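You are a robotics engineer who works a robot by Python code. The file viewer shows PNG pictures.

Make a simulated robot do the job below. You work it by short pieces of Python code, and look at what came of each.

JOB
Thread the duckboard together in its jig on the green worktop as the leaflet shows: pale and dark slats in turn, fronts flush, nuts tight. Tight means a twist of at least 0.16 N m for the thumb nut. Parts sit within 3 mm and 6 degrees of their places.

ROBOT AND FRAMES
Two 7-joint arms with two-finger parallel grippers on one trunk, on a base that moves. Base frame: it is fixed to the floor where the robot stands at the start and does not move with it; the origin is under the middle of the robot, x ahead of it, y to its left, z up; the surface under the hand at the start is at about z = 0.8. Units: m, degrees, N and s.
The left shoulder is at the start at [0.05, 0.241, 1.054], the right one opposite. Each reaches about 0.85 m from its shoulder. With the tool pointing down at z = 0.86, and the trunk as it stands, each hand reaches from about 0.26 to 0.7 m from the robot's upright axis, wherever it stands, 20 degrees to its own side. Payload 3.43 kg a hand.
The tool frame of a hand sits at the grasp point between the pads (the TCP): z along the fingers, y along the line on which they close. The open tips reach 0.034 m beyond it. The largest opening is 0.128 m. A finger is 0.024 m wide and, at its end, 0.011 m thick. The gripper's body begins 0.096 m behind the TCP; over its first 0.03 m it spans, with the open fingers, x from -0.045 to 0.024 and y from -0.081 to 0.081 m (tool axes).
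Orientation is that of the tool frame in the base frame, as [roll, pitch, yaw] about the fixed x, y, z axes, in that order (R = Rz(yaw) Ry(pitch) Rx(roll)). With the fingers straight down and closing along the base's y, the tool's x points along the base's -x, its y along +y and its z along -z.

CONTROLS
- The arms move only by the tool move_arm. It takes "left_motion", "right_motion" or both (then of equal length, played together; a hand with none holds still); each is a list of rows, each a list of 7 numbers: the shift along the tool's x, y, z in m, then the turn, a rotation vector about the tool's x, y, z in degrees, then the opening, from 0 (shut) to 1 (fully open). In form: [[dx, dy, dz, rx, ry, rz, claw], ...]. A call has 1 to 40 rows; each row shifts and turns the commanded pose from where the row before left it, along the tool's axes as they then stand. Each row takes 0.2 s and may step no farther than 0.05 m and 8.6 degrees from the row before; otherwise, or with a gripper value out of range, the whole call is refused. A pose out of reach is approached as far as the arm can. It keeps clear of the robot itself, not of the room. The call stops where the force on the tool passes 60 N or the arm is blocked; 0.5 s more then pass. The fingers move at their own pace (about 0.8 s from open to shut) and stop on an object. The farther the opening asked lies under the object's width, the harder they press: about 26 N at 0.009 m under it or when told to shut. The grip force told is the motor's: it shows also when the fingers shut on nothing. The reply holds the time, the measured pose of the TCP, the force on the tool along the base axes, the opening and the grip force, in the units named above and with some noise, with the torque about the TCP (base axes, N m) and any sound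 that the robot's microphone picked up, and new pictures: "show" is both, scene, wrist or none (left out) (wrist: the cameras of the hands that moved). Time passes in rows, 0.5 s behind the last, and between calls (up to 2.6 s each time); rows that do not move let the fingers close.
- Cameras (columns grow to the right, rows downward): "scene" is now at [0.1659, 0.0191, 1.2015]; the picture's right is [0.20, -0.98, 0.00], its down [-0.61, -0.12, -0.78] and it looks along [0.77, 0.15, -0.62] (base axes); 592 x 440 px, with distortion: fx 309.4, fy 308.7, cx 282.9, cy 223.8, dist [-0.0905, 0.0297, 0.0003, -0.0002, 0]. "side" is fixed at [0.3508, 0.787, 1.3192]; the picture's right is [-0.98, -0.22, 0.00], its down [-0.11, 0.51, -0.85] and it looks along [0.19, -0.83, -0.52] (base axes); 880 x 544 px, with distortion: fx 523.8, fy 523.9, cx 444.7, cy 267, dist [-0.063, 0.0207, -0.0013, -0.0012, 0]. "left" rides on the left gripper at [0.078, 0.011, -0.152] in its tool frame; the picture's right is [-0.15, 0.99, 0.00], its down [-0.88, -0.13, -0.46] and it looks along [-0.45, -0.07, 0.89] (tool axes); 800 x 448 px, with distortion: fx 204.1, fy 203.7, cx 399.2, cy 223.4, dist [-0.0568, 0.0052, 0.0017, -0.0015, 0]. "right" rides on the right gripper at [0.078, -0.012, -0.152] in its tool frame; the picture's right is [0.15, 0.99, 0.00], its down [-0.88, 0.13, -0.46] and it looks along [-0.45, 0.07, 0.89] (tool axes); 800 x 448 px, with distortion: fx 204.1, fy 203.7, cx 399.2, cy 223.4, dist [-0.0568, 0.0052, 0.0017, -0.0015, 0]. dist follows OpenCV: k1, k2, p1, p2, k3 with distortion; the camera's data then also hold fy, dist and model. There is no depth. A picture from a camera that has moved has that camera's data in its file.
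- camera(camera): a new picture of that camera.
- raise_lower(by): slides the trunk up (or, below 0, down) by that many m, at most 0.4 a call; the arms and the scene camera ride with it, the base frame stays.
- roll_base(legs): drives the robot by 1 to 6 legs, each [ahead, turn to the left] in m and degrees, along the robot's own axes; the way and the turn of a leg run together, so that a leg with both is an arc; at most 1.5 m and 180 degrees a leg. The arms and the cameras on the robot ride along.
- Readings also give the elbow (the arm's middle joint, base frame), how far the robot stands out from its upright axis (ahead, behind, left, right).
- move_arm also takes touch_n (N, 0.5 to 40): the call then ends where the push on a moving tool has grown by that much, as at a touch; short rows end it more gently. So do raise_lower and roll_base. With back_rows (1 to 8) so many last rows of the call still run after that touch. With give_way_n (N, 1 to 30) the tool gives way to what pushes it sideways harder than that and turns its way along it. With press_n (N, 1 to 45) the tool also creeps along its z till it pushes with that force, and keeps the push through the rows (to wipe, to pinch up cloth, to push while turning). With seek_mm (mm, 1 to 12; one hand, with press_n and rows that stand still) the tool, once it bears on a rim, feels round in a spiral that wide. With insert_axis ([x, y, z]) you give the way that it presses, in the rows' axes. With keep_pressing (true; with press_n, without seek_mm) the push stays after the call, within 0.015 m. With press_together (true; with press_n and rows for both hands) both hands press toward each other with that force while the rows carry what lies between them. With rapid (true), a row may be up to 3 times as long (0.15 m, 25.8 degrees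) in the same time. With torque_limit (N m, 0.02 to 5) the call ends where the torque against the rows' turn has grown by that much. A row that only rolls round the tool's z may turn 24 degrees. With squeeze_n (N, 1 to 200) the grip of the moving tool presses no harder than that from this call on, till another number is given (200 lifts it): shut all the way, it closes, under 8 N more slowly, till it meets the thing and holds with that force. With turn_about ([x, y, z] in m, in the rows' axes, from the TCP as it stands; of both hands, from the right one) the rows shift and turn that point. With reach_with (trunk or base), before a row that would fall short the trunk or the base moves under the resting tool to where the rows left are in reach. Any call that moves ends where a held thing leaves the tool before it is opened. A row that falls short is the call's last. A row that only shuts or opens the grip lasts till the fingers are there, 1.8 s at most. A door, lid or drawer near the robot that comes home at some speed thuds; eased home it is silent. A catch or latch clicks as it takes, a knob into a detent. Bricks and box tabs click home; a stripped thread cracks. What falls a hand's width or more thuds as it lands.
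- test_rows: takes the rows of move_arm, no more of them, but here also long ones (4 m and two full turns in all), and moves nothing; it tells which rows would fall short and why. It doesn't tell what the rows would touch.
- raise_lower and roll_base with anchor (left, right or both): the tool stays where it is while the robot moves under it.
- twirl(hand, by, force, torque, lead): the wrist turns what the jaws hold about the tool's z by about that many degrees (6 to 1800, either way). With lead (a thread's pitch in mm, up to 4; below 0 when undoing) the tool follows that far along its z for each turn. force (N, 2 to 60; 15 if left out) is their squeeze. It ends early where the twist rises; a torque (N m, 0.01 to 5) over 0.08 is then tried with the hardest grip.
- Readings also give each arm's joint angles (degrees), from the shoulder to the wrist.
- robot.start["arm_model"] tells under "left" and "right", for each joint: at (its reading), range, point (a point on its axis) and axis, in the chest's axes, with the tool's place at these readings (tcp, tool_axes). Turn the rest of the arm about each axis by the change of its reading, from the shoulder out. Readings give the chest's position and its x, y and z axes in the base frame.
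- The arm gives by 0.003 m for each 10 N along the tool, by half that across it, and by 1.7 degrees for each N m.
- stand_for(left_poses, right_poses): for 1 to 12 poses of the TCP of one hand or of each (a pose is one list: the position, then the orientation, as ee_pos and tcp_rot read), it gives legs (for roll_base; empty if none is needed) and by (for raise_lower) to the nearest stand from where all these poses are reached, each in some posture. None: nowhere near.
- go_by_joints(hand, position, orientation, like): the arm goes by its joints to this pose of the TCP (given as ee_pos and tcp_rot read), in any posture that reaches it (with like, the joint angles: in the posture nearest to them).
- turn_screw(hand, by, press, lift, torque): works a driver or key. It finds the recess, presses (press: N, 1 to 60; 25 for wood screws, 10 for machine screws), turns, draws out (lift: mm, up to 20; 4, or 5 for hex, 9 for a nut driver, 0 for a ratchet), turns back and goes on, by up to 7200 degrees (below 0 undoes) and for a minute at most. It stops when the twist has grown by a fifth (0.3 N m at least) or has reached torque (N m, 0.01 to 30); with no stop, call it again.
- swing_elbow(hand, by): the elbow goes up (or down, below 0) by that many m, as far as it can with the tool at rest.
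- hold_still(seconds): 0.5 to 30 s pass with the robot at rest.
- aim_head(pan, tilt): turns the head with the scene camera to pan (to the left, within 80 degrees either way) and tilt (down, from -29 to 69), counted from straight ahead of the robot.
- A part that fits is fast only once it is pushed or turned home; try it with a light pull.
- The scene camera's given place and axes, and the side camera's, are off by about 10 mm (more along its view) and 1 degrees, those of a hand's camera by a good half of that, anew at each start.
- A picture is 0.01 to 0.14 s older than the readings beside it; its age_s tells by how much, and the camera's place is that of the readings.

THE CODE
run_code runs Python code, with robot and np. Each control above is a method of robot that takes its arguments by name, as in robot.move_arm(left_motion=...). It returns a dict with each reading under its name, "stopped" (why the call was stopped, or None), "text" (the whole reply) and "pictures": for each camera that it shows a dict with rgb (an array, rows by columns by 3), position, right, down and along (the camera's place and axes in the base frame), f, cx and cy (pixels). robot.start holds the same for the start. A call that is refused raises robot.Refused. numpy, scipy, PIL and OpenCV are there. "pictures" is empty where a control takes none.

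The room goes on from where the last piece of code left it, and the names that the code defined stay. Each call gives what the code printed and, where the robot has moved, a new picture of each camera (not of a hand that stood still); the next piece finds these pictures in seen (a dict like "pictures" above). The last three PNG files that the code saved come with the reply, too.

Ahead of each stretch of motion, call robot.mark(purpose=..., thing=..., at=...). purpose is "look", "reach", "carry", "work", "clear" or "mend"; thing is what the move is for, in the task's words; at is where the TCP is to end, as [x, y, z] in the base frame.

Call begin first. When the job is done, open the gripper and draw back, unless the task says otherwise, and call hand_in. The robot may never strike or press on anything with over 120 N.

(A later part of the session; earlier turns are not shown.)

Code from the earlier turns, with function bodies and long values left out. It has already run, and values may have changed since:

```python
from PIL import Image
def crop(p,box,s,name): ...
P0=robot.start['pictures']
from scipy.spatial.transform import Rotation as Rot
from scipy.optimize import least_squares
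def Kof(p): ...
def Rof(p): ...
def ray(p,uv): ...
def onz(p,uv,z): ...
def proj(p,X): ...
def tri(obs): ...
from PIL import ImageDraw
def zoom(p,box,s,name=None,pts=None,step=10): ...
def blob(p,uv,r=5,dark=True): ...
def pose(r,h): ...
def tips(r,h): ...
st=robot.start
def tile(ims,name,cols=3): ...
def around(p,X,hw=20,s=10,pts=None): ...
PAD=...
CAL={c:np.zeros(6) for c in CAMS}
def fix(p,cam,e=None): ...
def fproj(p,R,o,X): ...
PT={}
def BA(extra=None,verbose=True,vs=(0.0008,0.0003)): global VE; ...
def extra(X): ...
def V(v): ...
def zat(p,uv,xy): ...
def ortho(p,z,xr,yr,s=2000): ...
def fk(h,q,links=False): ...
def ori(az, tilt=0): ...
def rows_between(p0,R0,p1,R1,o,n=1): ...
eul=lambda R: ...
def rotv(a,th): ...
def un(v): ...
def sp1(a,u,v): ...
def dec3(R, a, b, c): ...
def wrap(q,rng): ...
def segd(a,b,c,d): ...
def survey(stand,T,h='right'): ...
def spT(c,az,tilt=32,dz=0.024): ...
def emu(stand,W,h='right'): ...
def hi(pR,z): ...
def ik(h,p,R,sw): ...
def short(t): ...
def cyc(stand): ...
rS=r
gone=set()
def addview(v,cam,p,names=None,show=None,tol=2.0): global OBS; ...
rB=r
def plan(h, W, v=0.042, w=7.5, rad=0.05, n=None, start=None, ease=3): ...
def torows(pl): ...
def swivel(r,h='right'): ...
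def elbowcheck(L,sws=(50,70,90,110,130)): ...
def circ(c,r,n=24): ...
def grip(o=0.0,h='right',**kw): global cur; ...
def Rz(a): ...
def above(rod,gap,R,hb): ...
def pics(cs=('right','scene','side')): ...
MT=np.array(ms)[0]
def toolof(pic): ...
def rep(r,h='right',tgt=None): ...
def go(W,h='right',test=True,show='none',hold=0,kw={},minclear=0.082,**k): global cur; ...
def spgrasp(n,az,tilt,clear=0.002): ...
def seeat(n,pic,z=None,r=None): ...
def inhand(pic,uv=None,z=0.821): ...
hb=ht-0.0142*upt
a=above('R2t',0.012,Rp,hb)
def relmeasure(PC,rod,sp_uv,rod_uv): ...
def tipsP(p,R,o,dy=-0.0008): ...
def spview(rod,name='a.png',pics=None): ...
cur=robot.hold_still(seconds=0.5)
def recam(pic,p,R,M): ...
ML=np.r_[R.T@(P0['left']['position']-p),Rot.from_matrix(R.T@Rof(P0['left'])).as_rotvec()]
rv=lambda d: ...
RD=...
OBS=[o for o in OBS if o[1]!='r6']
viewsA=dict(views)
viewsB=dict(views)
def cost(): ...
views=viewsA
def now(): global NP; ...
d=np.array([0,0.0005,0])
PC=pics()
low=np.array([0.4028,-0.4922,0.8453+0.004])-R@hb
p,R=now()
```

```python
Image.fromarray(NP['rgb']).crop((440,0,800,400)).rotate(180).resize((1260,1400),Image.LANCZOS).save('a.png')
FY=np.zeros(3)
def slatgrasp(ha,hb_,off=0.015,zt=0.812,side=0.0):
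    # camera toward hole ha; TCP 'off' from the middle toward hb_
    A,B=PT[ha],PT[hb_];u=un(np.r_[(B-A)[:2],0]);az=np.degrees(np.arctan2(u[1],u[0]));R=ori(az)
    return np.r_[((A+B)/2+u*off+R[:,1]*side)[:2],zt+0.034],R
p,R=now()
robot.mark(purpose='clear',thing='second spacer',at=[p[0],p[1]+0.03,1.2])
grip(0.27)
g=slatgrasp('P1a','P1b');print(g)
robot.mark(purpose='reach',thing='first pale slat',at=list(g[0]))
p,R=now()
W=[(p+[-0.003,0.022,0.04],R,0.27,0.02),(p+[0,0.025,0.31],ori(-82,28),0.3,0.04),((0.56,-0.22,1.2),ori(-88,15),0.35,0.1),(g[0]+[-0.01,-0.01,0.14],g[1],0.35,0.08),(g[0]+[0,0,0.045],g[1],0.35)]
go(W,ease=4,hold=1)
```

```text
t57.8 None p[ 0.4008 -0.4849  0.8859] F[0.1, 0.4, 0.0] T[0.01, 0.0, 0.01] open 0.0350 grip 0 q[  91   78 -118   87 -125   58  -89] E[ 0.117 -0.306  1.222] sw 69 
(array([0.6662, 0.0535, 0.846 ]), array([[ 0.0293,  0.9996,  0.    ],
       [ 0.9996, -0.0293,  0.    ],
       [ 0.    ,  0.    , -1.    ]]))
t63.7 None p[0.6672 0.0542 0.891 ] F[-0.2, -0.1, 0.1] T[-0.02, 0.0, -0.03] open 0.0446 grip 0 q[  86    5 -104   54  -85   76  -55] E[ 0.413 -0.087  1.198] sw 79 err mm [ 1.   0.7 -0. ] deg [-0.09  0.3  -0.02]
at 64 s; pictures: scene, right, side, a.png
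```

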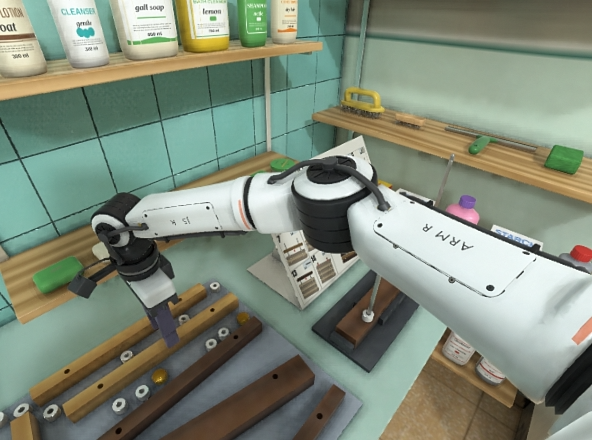

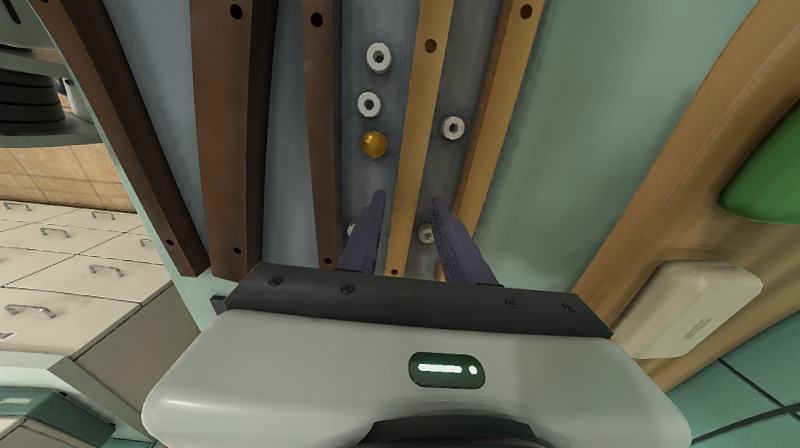

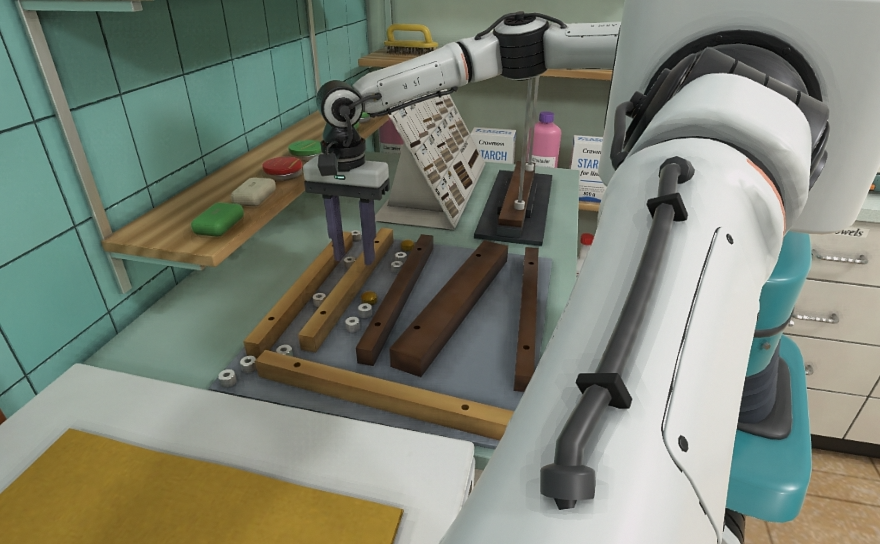

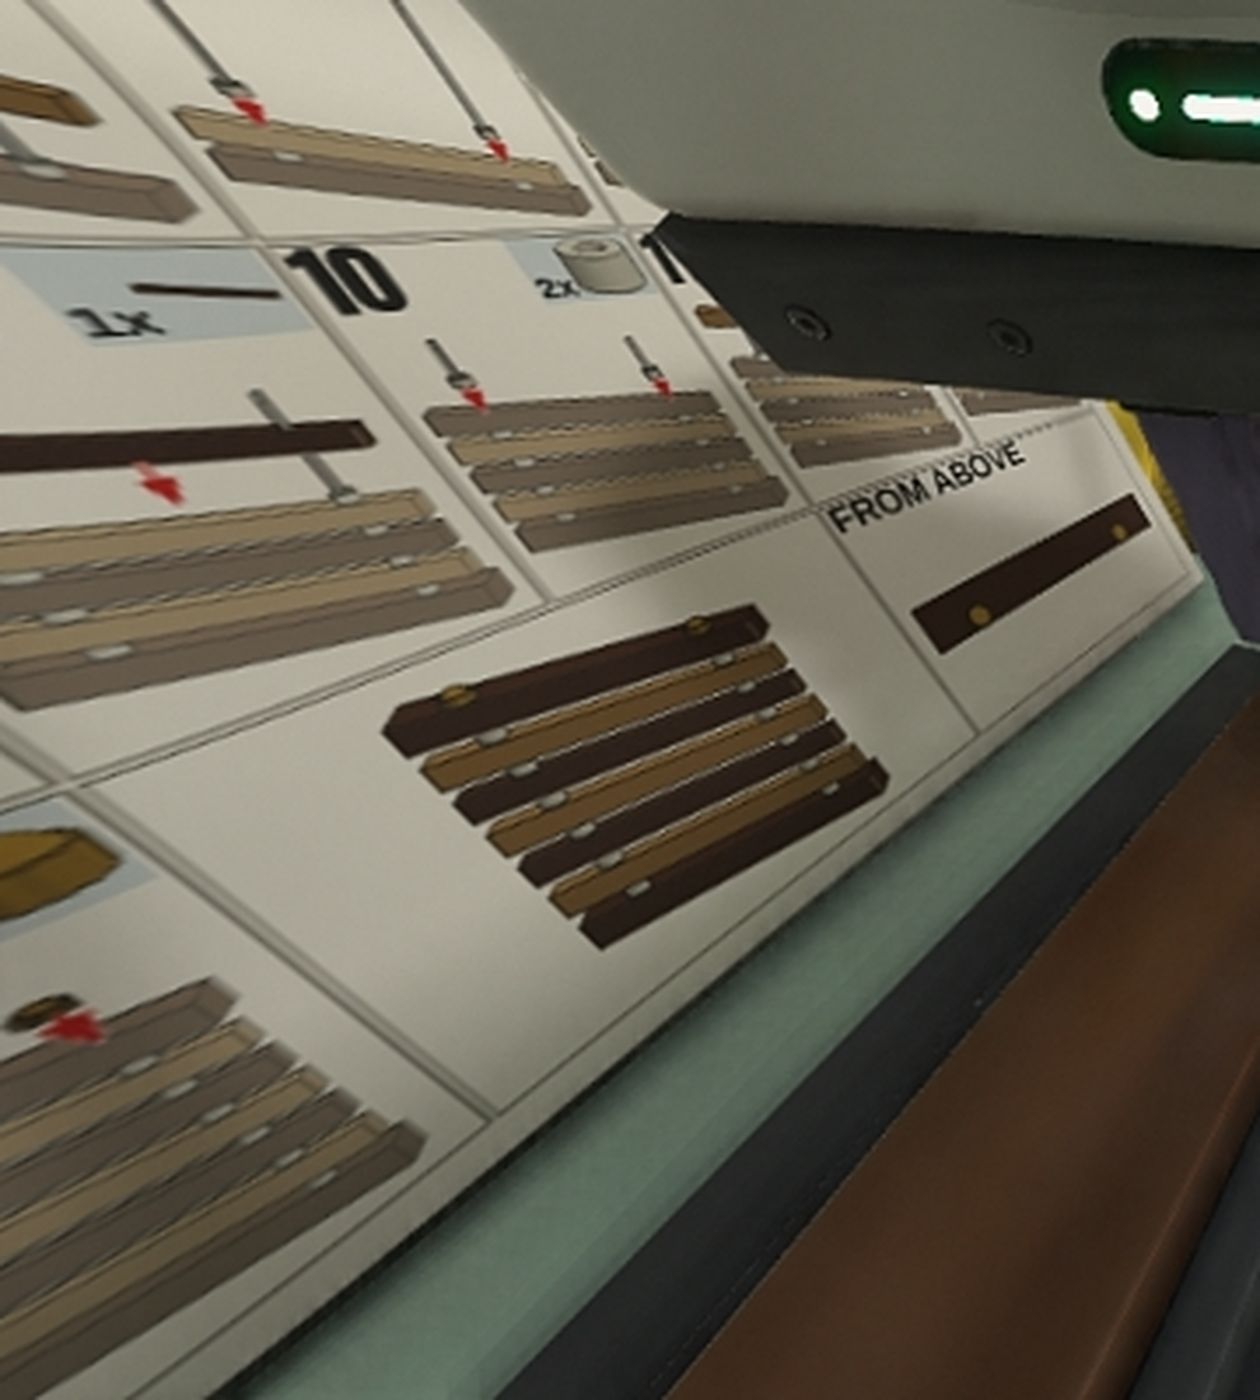

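```python
pic=robot.camera(camera='right')['pictures']['right'];p,R=pose(cur,'right')
pc,Rc=toolof(pic);print((pc-p)*1e3,np.degrees(Rot.from_matrix(Rc@R.T).as_rotvec()))
addview('r8','right',pic,tol=3)
viewsA=views;viewsB['r8']=('right',recam(pic,p,R,MT))
for nm,vv in(('camera data',viewsA),('TCP reading',viewsB)):
    views=vv;BA(extra,verbose=False,vs=(0.0002,0.00005));print(nm,cost(),PT['R1t'],PT['R2t'],CAL['right'])
views=viewsB;BA(extra,vs=(0.001,0.0005));print(PT['R1t'],PT['R2t'],PT['R1b'],PT['R2b'])
```

```text
[-0.5622 -0.6231 -0.7458] [-0.0062  0.0373 -0.2033]
r8 [('D1b', [0.1, -0.5]), ('D2a', [-0.6, 1.4]), ('D2b', [-0.8, -0.2]), ('P1a', [-1.1, 0.8]), ('P1b', [-1.1, 0.0]), ('Wb', [-0.2, -0.5]), ('A4', [-2.3, 0.1]), ('B2', [-0.8, 1.4]), ('B3', [-0.8, 0.6])]
camera data (np.float64(113.96424443698443), np.float64(48.512889678052)) [ 0.4064 -0.2515  1.1332] [ 0.4032 -0.4902  1.1339] [-0.0135 -0.0045  0.0108 -0.0072  0.0007 -0.0023]
TCP reading (np.float64(106.92938933993587), np.float64(52.65621760005352)) [ 0.4058 -0.2512  1.1334] [ 0.405  -0.495   1.1315] [-0.0114 -0.0055  0.0146 -0.0064  0.0015 -0.0027]
scene [-0.09 -0.51 -0.61] [3.  5.9 3.7] sd [0.06 0.06 0.05] [0.6 0.7 0.5]
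side [-0.03  0.46 -0.31] [  2.1   1.3 -10. ] sd [0.07 0.08 0.05] [1.2 1.2 1.1]
left [-0.28 -0.38  0.33] [ 4.3  2.  -1.4] sd [0.08 0.08 0.06] [0.7 0.7 0.7]
right [-0.68 -0.31  0.8 ] [-6.6  0.9 -1.8] sd [0.06 0.05 0.05] [0.4 0.5 0.5]
pad [0.0115 0.0337] rms 0.55
d0 31 rms 0.16 [-0.  0. -0.] [ 0.  0. -0.] []
l0 16 rms 0.17 [ 0.02 -0.03 -0.  ] [-0.2 -0.2  0.1] []
l2 13 rms 0.12 [-0.02  0.03  0.01] [ 0.3  0.2 -0. ] []
l3 10 rms 0.1 [-0.   -0.01  0.  ] [-0.1  0.  -0.1] []
r0 5 rms 0.25 [-0.06  0.03  0.03] [-0.   0.4 -0.3] []
r2 9 rms 0.15 [-0.01 -0.01  0.01] [-0.2  0.3 -0.1] []
r3 9 rms 0.15 [ 0.05 -0.04 -0.07] [-0.3 -0.4  0.5] []
r4 9 rms 0.21 [ 0.03  0.01 -0.  ] [-0.  -0.4 -0.3] []
r5 4 rms 0.21 [-0.02  0.03  0.04] [ 0.7  0.3 -0. ] []
r7 1 rms 0.01 [ 0.02 -0.01 -0.  ] [-0.3 -0.3 -0.1] []
r8 9 rms 0.17 [-0.01 -0.02 -0.01] [0.2 0.2 0.2] []
s0 20 rms 0.12 [ 0.01 -0.   -0.  ] [-0.1 -0.1 -0.1] []
s1 12 rms 0.24 [-0.01 -0.    0.03] [-0.   0.3  0.1] [('R2b', array([-1. , -0.3]))]
s2 16 rms 0.21 [-0.01  0.01 -0.02] [ 0.1 -0.1 -0.2] []
s3 18 rms 0.16 [ 0.01 -0.   -0.  ] [-0.  -0.   0.1] []
s5 19 rms 0.13 [-0.01 -0.    0.01] [0.1 0.1 0.2] []
s7 17 rms 0.15 [ 0.   -0.   -0.01] [-0.  -0.1 -0.1] []
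[ 0.4064 -0.2518  1.1324] [ 0.4047 -0.4948  1.1308] [ 0.4069 -0.2526  0.8456] [ 0.4022 -0.4927  0.8456]
at 64 s; pictures: none, as the robot has not moved
```

```python
extra0=extra
def extra(X):
    return np.r_[extra0(X),(X['R1t']-X['R1b']-(X['R2t']-X['R2b']))/0.0004,(np.linalg.norm(X['R1t']-X['R2t'])-np.linalg.norm(X['D1a']-X['D1b']))/0.0002]
BA(extra,verbose=False,vs=(0.001,0.0005));print(PT['R1t'],PT['R2t'],PT['R1b'],PT['R2b'])
def hand(pic=None):
    pic=robot.camera(camera='right')['pictures']['right'] if pic is None else pic
    return fix(recam(pic,*pose(cur,'right'),MT),'right')
def cams():
    PC=pics();return {'right':hand(PC['right']),'scene':fix(PC['scene'],'scene'),'side':fix(PC['side'],'side')}
g=slatgrasp('P1a','P1b')
go([(g[0],g[1],0.35)],v=0.012)
grip(0.0)
def holes_on(Q,names,z):
    for n in names:
        for c,q in Q.items():
            uv=proj(q,PT[n]);d=(PT[n]-q['position'])@Rof(q)[:,2]
            if not(12<uv[0]<q['rgb'].shape[1]-12 and 12<uv[1]<q['rgb'].shape[0]-12): continue
            try: b=blob(q,uv,int(np.ceil(q['f']*0.005/d+1.5)))
            except Exception: continue
            X=onz(q,b,z);p,R=pose(cur,'right')
            if np.linalg.norm(X-PT[n])<0.004: print(n,c,b.round(1),'moved mm',((X-PT[n])*1e3).round(1),'tool',(R.T@(X-p)*1e3).round(1))
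Q=cams();holes_on(Q,['P1a','P1b'],PT['P1a'][2])
```

```text
[ 0.4066 -0.2524  1.1323] [ 0.4038 -0.4927  1.1322] [ 0.4059 -0.2524  0.8461] [ 0.403  -0.4927  0.846 ]
t65.4 None p[0.6658 0.0519 0.8438] F[-0.5, 0.1, 0.5] T[0.0, -0.03, 0.03] open 0.0446 grip 0 q[  81    3 -105   50  -87   72  -57] E[ 0.413 -0.082  1.172] sw 79 err mm [-0.4 -1.6 -2.2] deg [ 0.2  -0.01  0.13] 
t66.3 None p[0.666  0.0516 0.8438] F[0.3, 0.1, 0.1] T[0.06, 0.03, 0.01] open 0.0246 grip 26 q[  81    4 -105   50  -87   72  -57] E[ 0.412 -0.08   1.173] sw 79 
P1a right [441.5  19.1] moved mm [-0.7 -0.6  0. ] tool [136.5  -0.5   7.4]
P1a scene [ 99.8 385.6] moved mm [0.4 0.1 0. ] tool [137.2   0.6   7.4]
P1a side [322.4 312.1] moved mm [ 0.6 -0.1  0. ] tool [137.    0.8   7.4]
P1b scene [211.6 309.3] moved mm [1.1 0.1 0. ] tool [-103.1    1.2    7. ]
P1b side [375.6 241.5] moved mm [1.4 0.8 0. ] tool [-102.5    1.4    7. ]
at 66 s; pictures: scene, right, side
```

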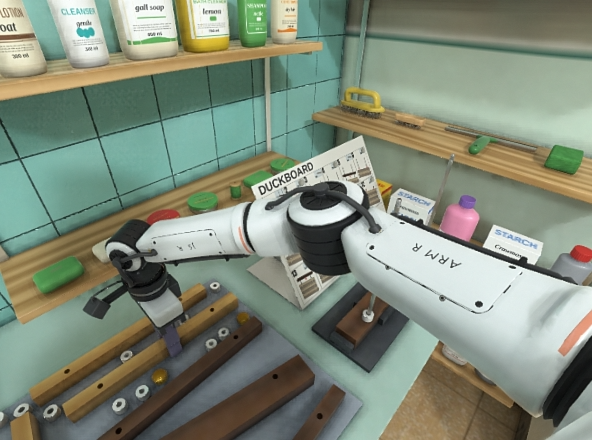

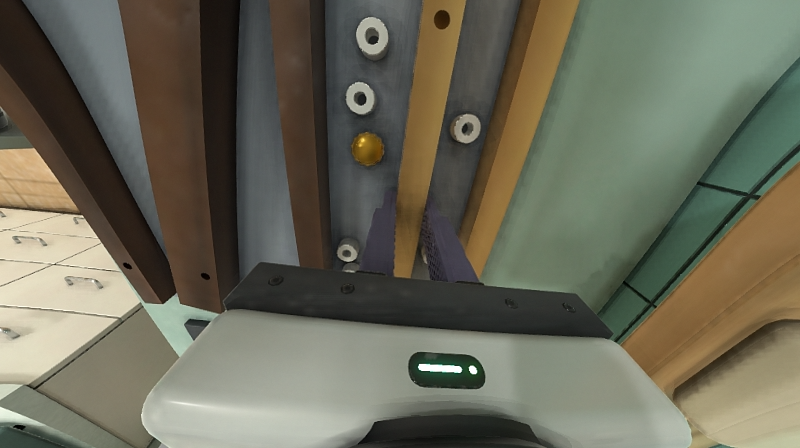

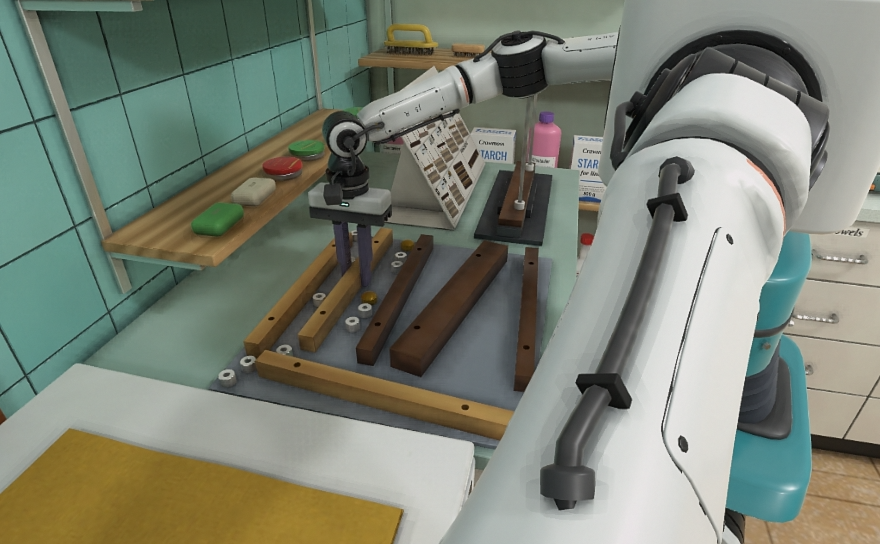

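```python
def slat_target(Ha,Hb,up,th,gap,T1=None,T2=None):
    # Ha,Hb: top centres of holes in tool frame (a -> rod 1); up: part's up axis in the tool frame
    T1=PT['R1t'] if T1 is None else T1;T2=PT['R2t'] if T2 is None else T2
    e=un(Ha-Hb);u=un(up-e*(e@up));Ft=np.c_[e,np.cross(u,e),u]
    E=un(np.r_[(T1-T2)[:2],0]);Fw=np.c_[E,np.cross([0,0,1.],E),[0,0,1.]]
    R=Fw@Ft.T;return (T1+T2)/2+[0,0,gap+th]-R@(Ha+Hb)/2,R
p,R=now();upt=R.T@[0,0,1.];TH=0.029
Ha=np.array([0.1370,0.0001,0.0074]);Hb=np.array([-0.1030,0.0006,0.0070]);gone.add('P1')
a=slat_target(Ha,Hb,upt,TH,0.012);print(a)
W=[(p+[0,0,0.09],R,0,0.05),((0.54,-0.02,1.20),a[1],0,0.1),(a[0]+[0.01,0.04,0.02],a[1],0,0.03),(a[0],a[1],0)]
robot.mark(purpose='carry',thing='first pale slat',at=list(a[0]))
go(W,ease=5,hold=2)
def slatview(Q,W_=0.025,yo=0.0):
    p,R=now();ims=[]
    for c in('scene','side'):
        for H,rod in((Ha,'R1t'),(Hb,'R2t')):
            pts=[p+R@H,p+R@(H-upt*TH),PT[rod],PT[rod]-[0,0,0.015]]
            ims.append(around(Q[c],p+R@(H-upt*0.02),hw=26 if c=='scene' else 20,s=400/(26 if c=='scene' else 20)/1.0/1.4,pts=pts))
    ims.insert(2,around(Q['right'],p+R@Ha,hw=20,s=14))
    tile(ims,'a.png',3)
Q=cams();slatview(Q)
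```

```text
(array([ 0.4046, -0.3895,  1.1804]), array([[ 0.0134,  0.9999,  0.0035],
       [ 0.9999, -0.0134,  0.0016],
       [ 0.0017,  0.0035, -1.    ]]))
t71.6 None p[ 0.4058 -0.389   1.1811] F[0.0, 1.1, -2.7] T[-0.04, 0.03, -0.02] open 0.0246 grip 26 q[ 126   69 -104   70  -85  113 -104] E[ 0.144 -0.299  1.298] sw 100 err mm [1.2 0.5 0.7] deg [-0.3   0.    0.17]
at 72 s; pictures: scene, right, side, a.png
```

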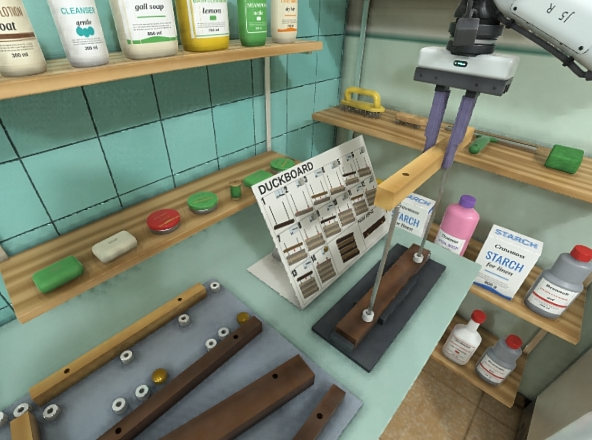

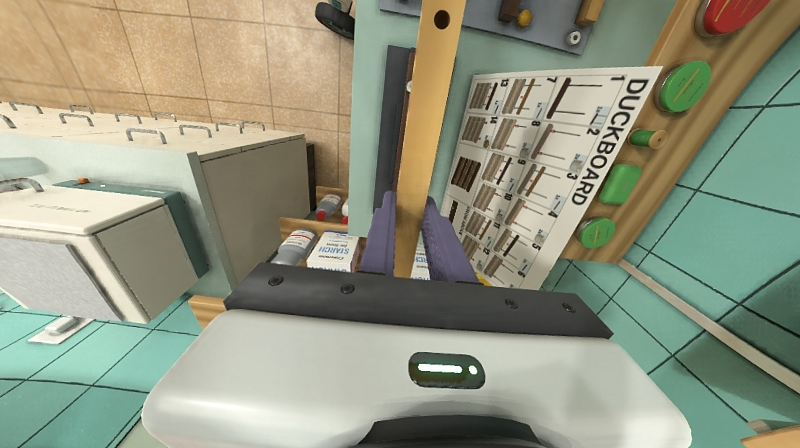

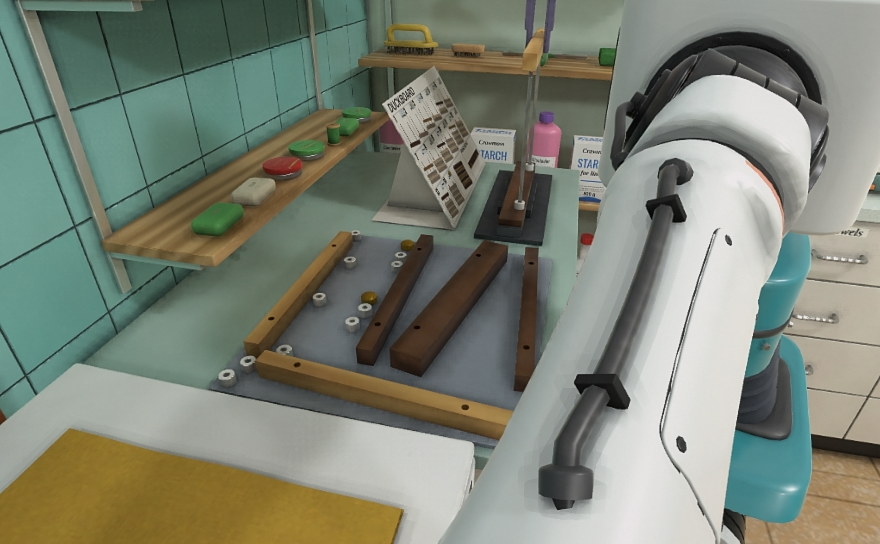

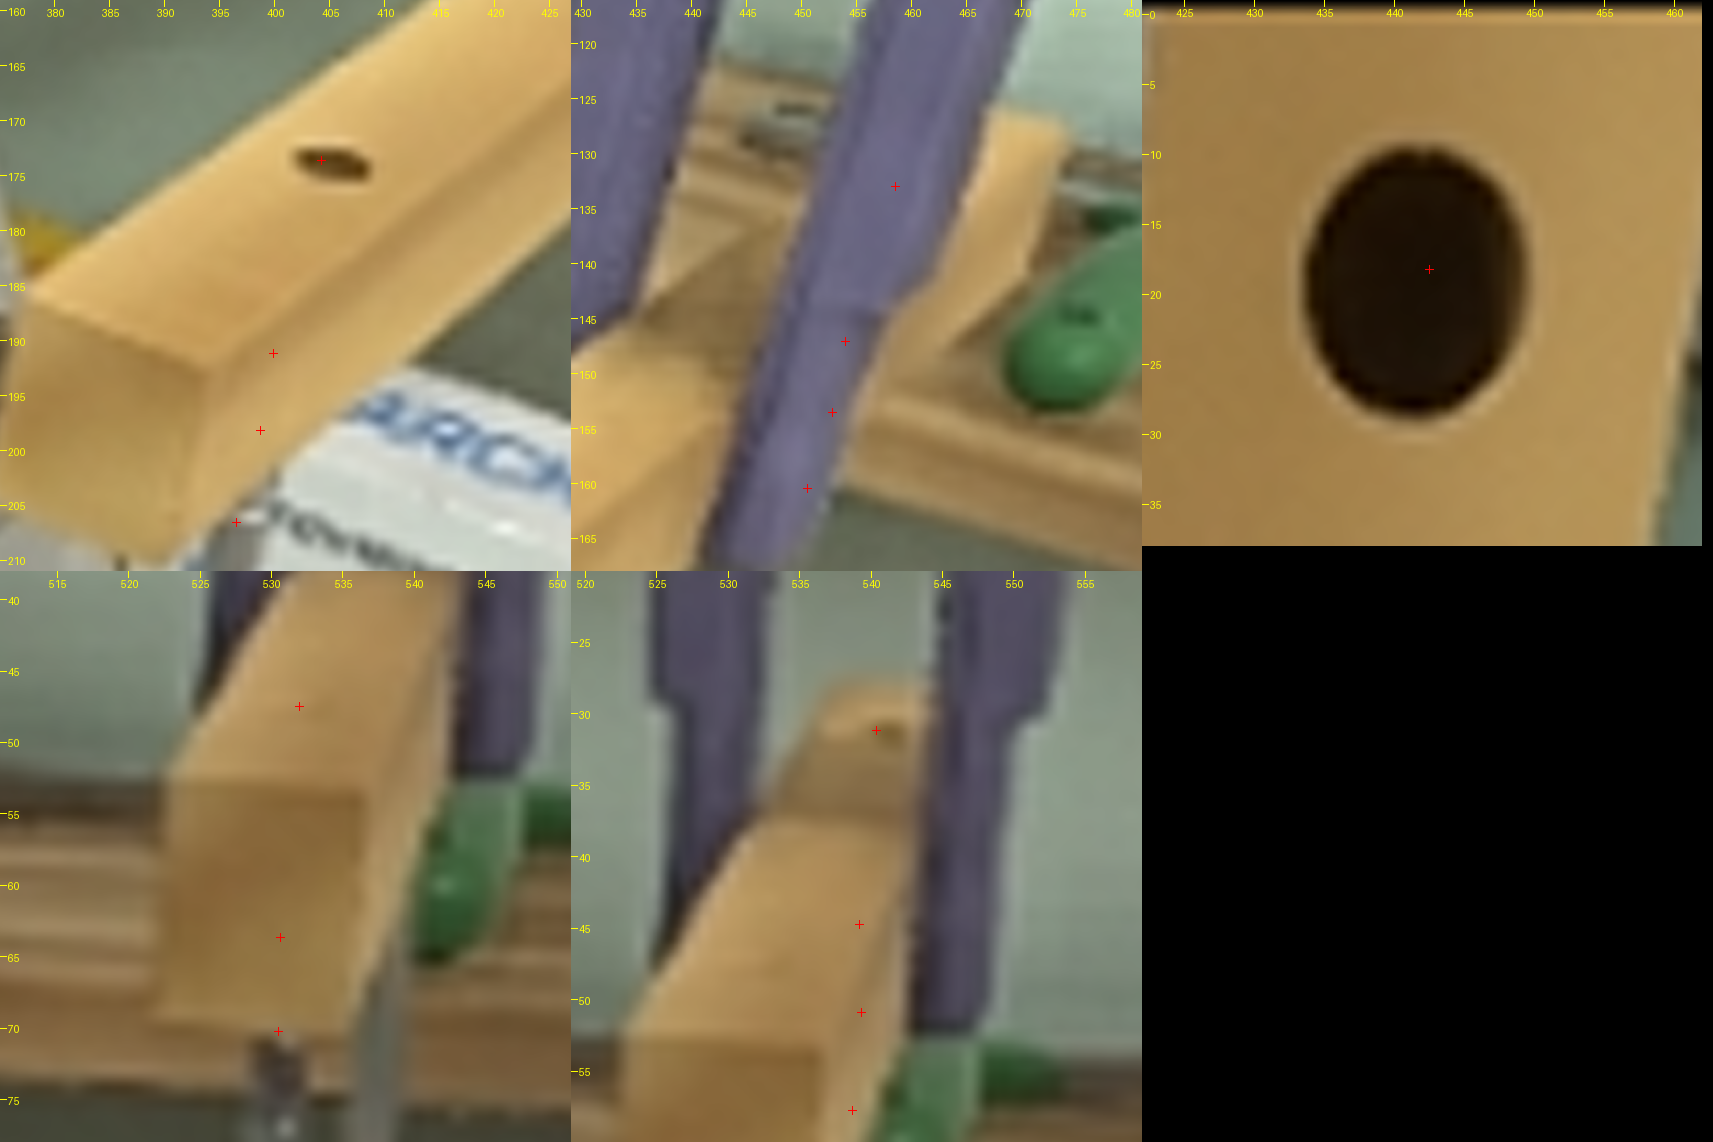

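```python
def boxpts(A,B,up,w=(0.0125,0.0125),th=0.029,e=0.0595):
    x=un(A-B);u=un(up-x*(x@up));y=np.cross(u,x)  # x: b->a (+Y world), y: toward -X world (front)
    D={}
    for en,C,s in(('a',A,1),('b',B,-1)):
        D[en]=C;D[en+'_bot']=C-u*th
        for sn,yy in(('f',w[0]),('k',-w[1])):
            D[en+sn+'t']=C+s*e*x+yy*y;D[en+sn+'b']=C+s*e*x+yy*y-u*th
    return D
def drawbox(q,D,hw,s,c):
    uvc=proj(q,c);x0,y0=int(uvc[0]-hw),int(uvc[1]-hw)
    im=zoom(q,(x0,y0,x0+2*hw,y0+2*hw),s,pts=proj(q,np.array([D['a'],D['b']])),step=10);d=ImageDraw.Draw(im)
    for k,X in D.items():
        if len(k)==3: u,v=(proj(q,X)-[x0,y0])*s;d.ellipse([u-2,v-2,u+2,v+2],fill='cyan')
    return im
def fitslat(Q,ob,**bk):
    p,R=now();A0,B0,u0=p+R@Ha,p+R@Hb,R@upt;M=(A0+B0)/2
    def mk(x):
        Rr=Rot.from_rotvec(x[3:6]).as_matrix();return boxpts(M+x[:3]+Rr@(A0-M),M+x[:3]+Rr@(B0-M),Rr@u0,**bk)
    def res(x):
        D=mk(x);return np.r_[np.concatenate([(proj(Q[c],D[k])-uv)/(0.2 if len(k)==1 else 0.4) for c,k,uv in ob]),x[:3]/0.0012,x[3:6]/0.005]
    s=least_squares(res,np.zeros(6),x_scale=0.001);D=mk(s.x)
    print('shift mm',(s.x[:3]*1e3).round(1),'deg',np.degrees(s.x[3:]).round(2),'res',s.fun.round(1))
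    print('pred  a-rod1',((A0-u0*TH-PT['R1t'])*1e3).round(1),'b-rod2',((B0-u0*TH-PT['R2t'])*1e3).round(1))
    print('fit   a-rod1',((D['a_bot']-PT['R1t'])*1e3).round(1),'b-rod2',((D['b_bot']-PT['R2t'])*1e3).round(1))
    return D
PC=pics();addview('s9','scene',PC['scene'])
D=fitslat(Q,[('scene','a',blob(Q['scene'],(405.1,173.9),6)),('scene','akt',(377.7,185.6)),('scene','aft',(394.0,192.2)),('scene','afb',(390.3,210.5)),('scene','bft',(474,127.5)),('scene','bfb',(470.5,141)),
('side','akt',(522.6,52.5)),('side','aft',(536.6,53.3)),('side','akb',(521.3,69.3)),('side','afb',(535.3,70.5))])
M=(D['a']+D['b'])/2
tile([drawbox(Q['scene'],D,62,7,M+[0,0.035,-0.01]),drawbox(Q['side'],D,31,14,M+[0,0.02,-0.015])],'a.png',2)
```

```text
s9 [('D1b', [0.0, 0.2]), ('D2a', [-0.1, 0.1]), ('D2b', [0.1, 0.0]), ('P2a', [-0.0, -0.1]), ('P2b', [0.0, -0.0]), ('Wb', [0.0, -0.1]), ('A2', [0.3, 0.4]), ('A3', [0.0, -0.1]), ('A4', [0.1, -0.3]), ('A5', [0.1, -0.1]), ('B2', [-0.2, 0.1]), ('B3', [0.0, -0.1]), ('B5', [0.0, 0.0]), ('B6', [-0.1, 0.1])]
shift mm [-0.7 -2.2 -0.6] deg [-0.07  0.04  0.1 ] res [-0.5 -0.7 -1.4 -0.2  0.7 -0.1 -1.1  0.7  1.6  0.  -1.4  0.1  0.6  0.3  1.   0.1  0.7  0.5  0.6 -0.4 -0.6 -1.9 -0.5 -0.2  0.1  0.3]
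pred  a-rod1 [ 0.8  0.2 12. ] b-rod2 [ 1.5  0.5 13.3]
fit   a-rod1 [-0.2 -2.1 11.2] b-rod2 [ 1.  -1.8 12.8]
at 72 s; pictures: a.png
```

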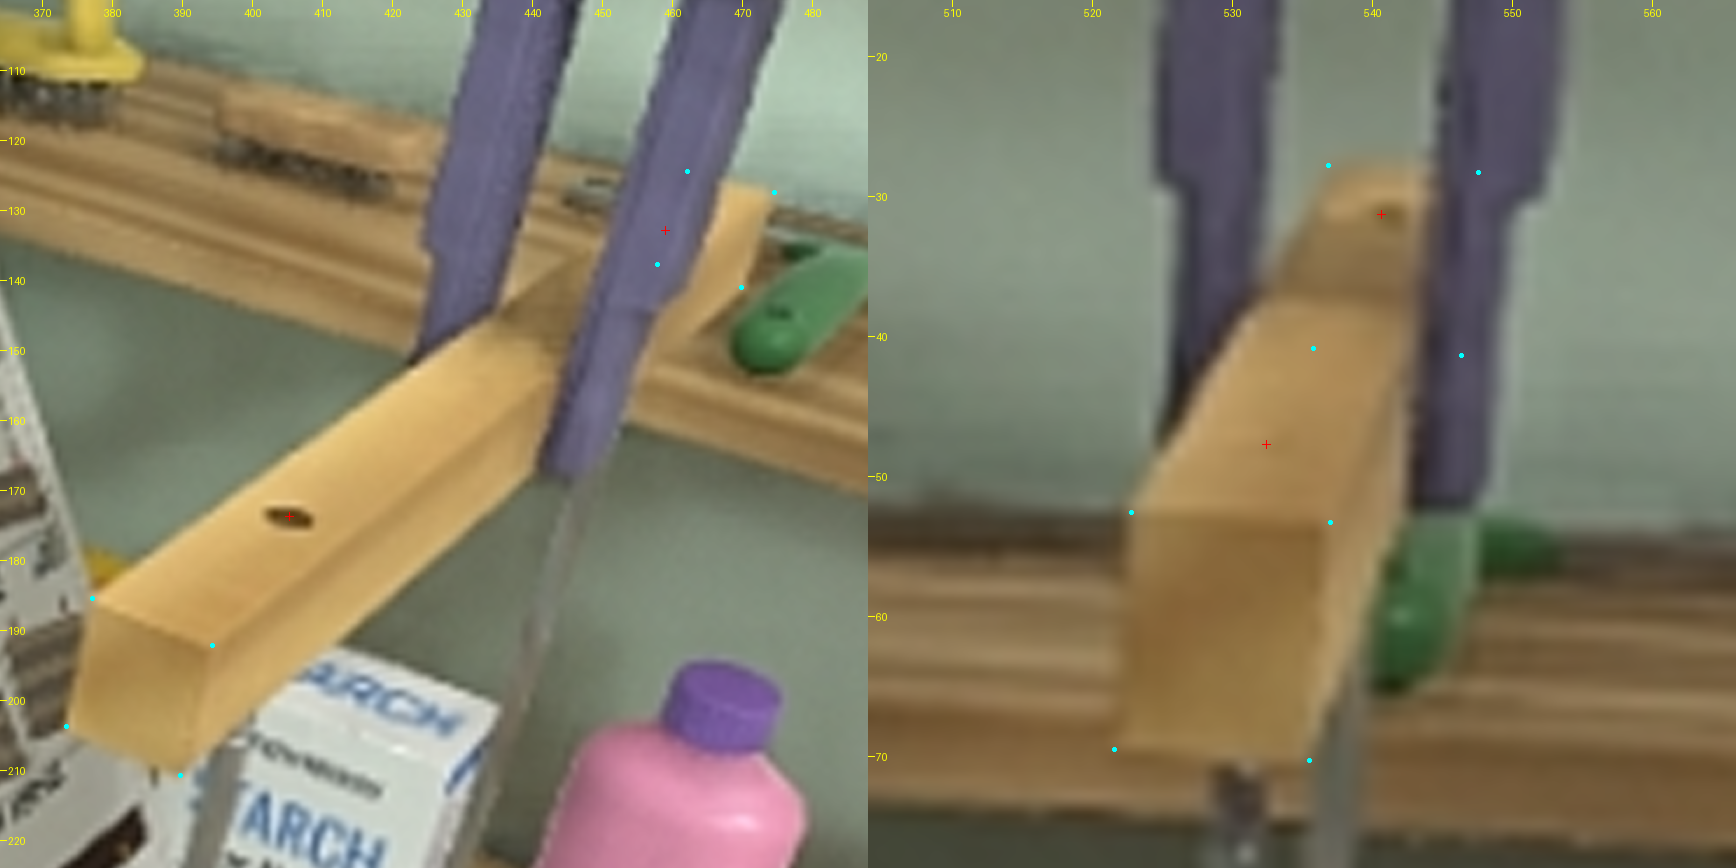

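```python
q=Q['right'];p,R=now()
e=onz(q,[(433.3,19.1),(449.6,19.1),(441.5,9.3),(441.5,29)],(p+R@Ha)[2]);print('hole dia',np.linalg.norm(e[0]-e[1]),np.linalg.norm(e[2]-e[3]))
print('hand cam hole a - rod1',(onz(q,(441.5,19.1),(p+R@Ha)[2])-PT['R1t'])*1e3, 'cam data diff',(toolof(PC['right'])[0]-p)*1e3)
LTL=tri([(V('d0'),(382,104)),(V('s0'),(498,101)),(V('s1'),(196.5,102))])[0];LBL=tri([(V('d0'),(454,228)),(V('l0'),(256,245)),(V('s1'),(243,267))])[0]
tile([around(q,X,hw=14,s=14) for X in(PT['A6'],PT['N2'],LTL,LBL,PT['R1b']+[0,0,0.014])],'a.png',3)
```

```text
hole dia 0.010062380081393346 0.009920636191561761
hand cam hole a - rod1 [ 0.2404 -0.1791 40.9705] cam data diff [ 0.7719  0.1884 -1.5222]
at 72 s; pictures: a.png
```

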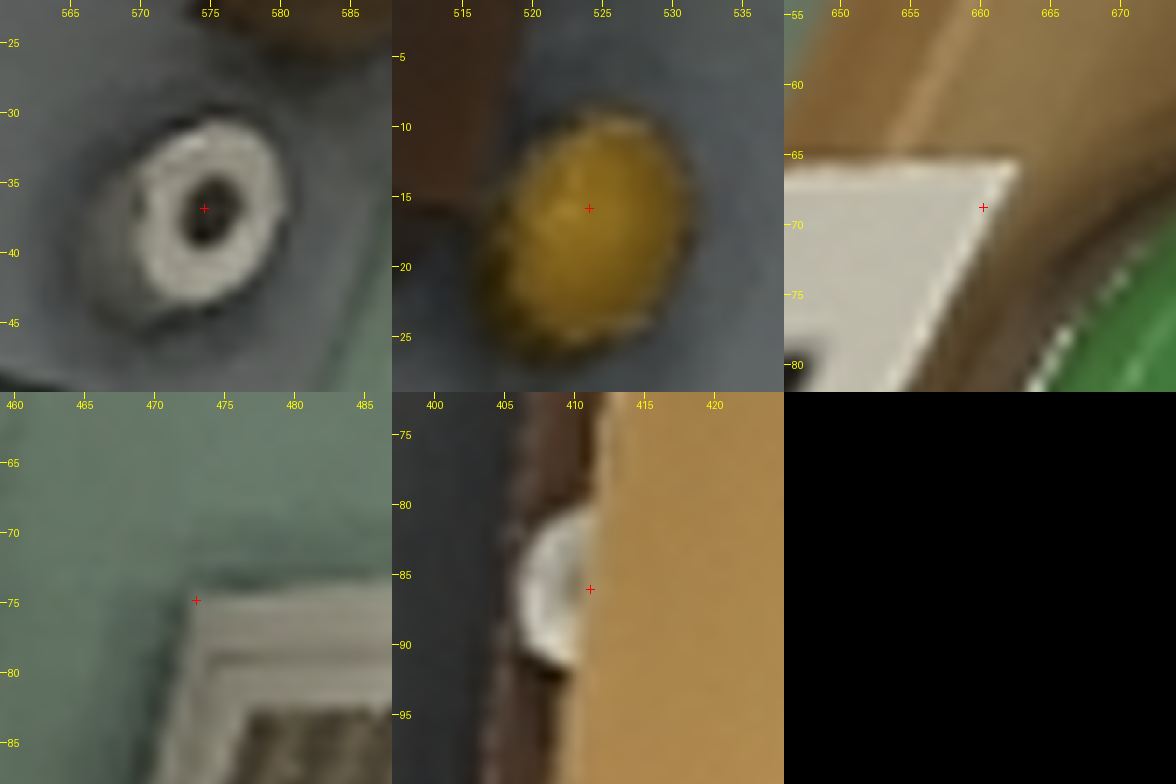

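```python
p,R=now();R1=Rz(-0.2)@R;d=np.array([-0.0007,0.0005,0])
go([(p+d+[0,0,-0.005],R1,0,0.001),(p+d+[0,0,-0.05],R1,0)],v=0.004,ease=1,kw=dict(touch_n=6),hold=2)
Q=cams();slatview(Q)
```

```text
t74.8 None p[ 0.4034 -0.3881  1.1328] F[0.1, -0.1, -1.3] T[-0.05, -0.01, 0.07] open 0.0246 grip 26 q[ 121   73 -105   76  -85  107 -103] E[ 0.13  -0.303  1.279] sw 97 err mm [-1.7  0.4  1.7] deg [0.5  0.09 0.  ]
at 75 s; pictures: scene, right, side, a.png
```

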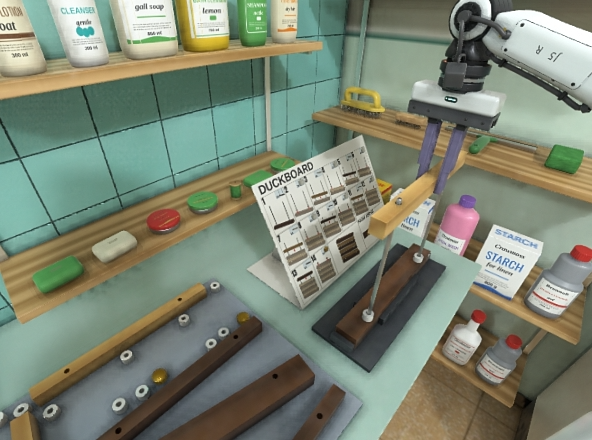

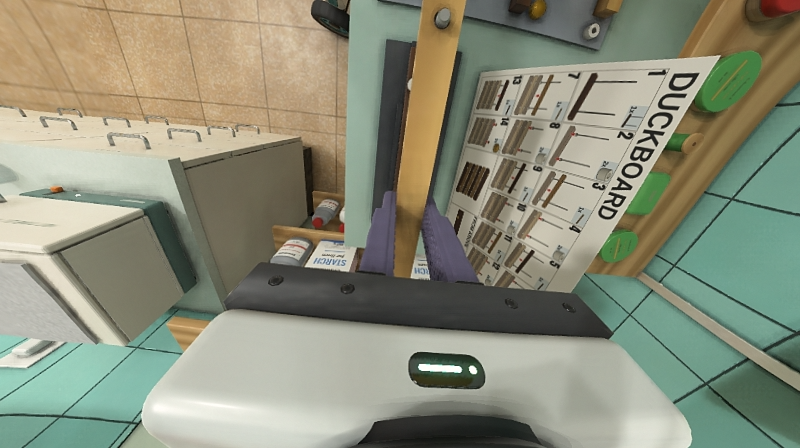

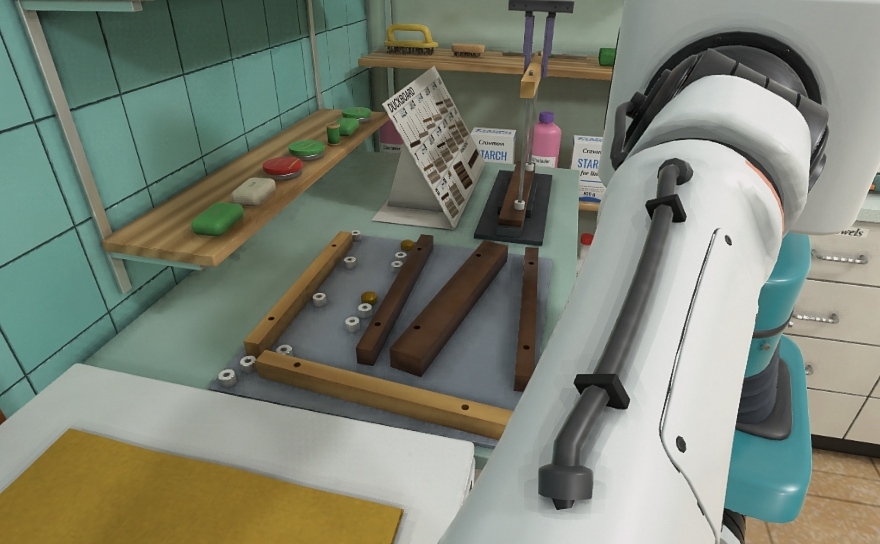

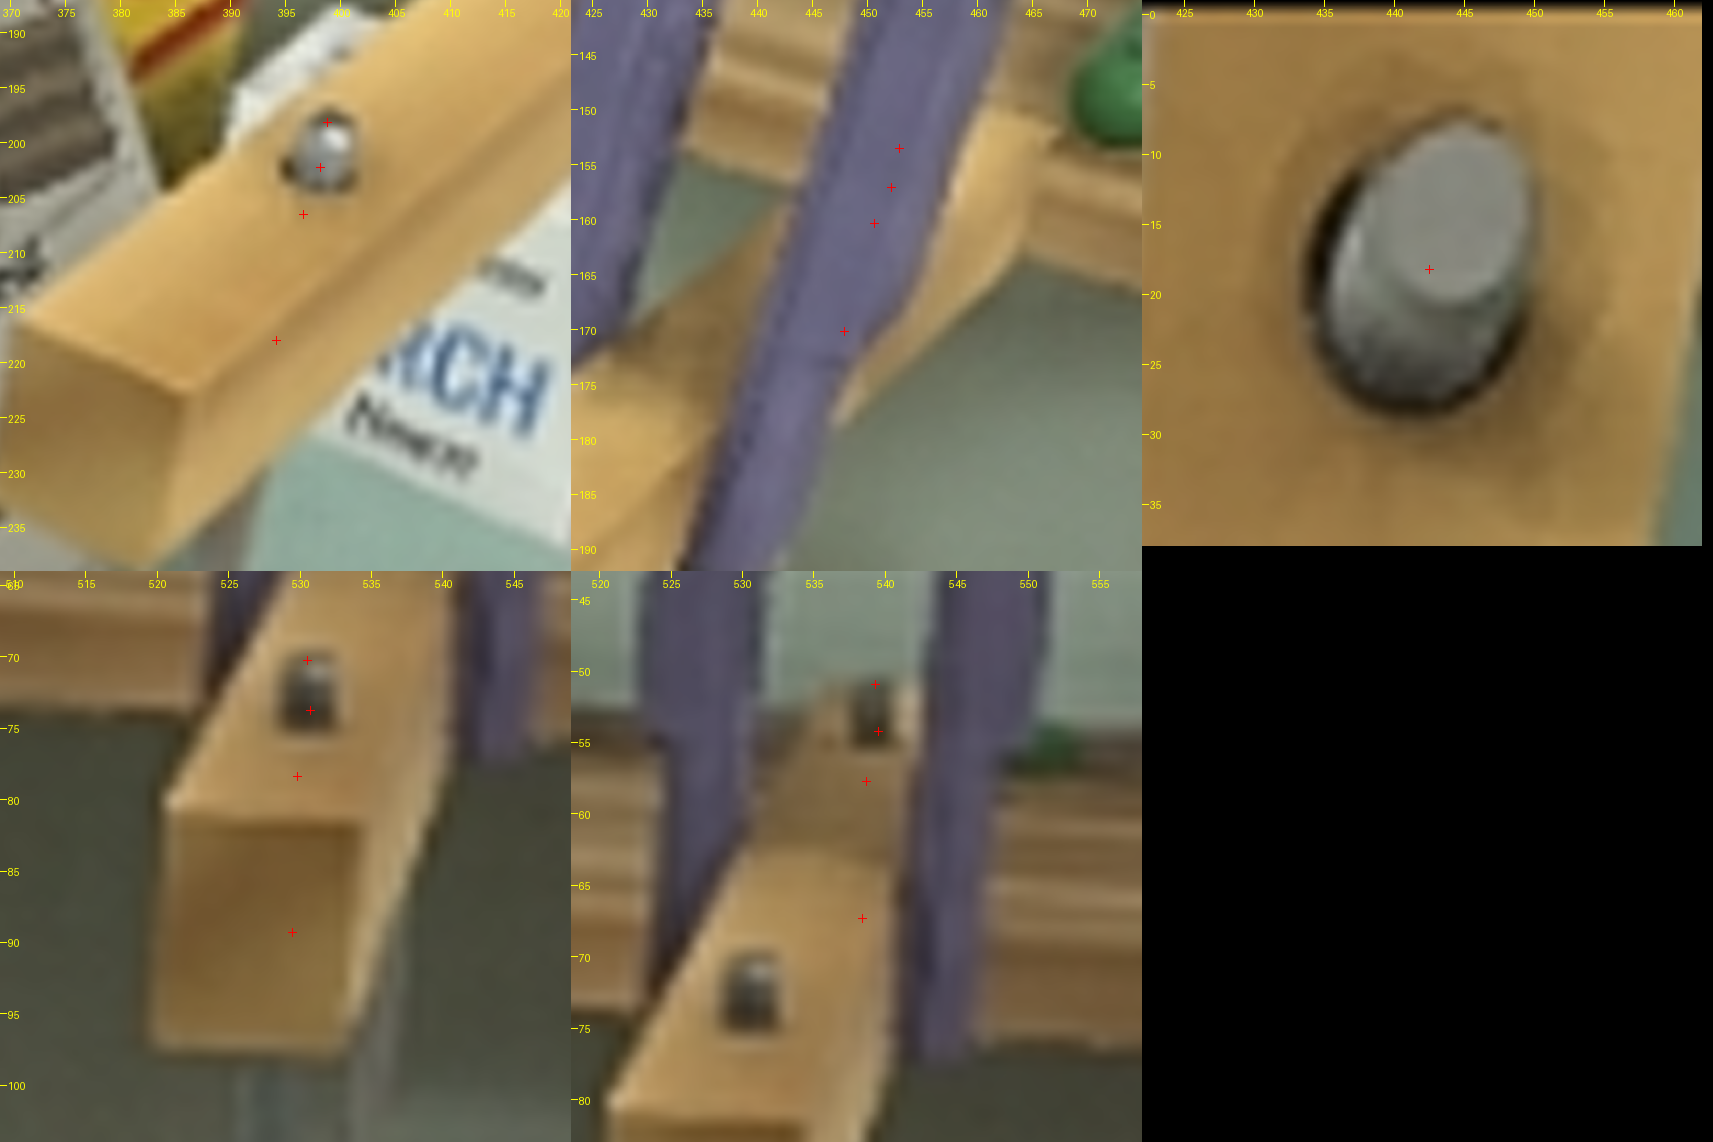

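```python
p,R=now();print('holes',p+R@Ha,p+R@Hb)
Rl=a[1];zl=0.8602+0.002+TH
low=np.r_[p[:2]+[0.0004,0],zl-(Rl@(Ha+Hb)/2)[2]]
robot.mark(purpose='carry',thing='first pale slat',at=list(low))
go([(low,Rl,0)],v=0.022,ease=4,hold=2)
```

```text
holes [ 0.4054 -0.2511  1.1261] [ 0.4026 -0.4911  1.1253]
t78.1 None p[ 0.4053 -0.3893  0.8983] F[0.1, -0.9, 2.3] T[0.22, 0.04, 0.08] open 0.0246 grip 26 q[  96   75 -115   79  -85   71 -102] E[ 0.129 -0.306  1.227] sw 74 err mm [ 1.5 -1.2 -0.1] deg [ 0.   -0.2  -0.13]
at 78 s; pictures: scene, right, side
```

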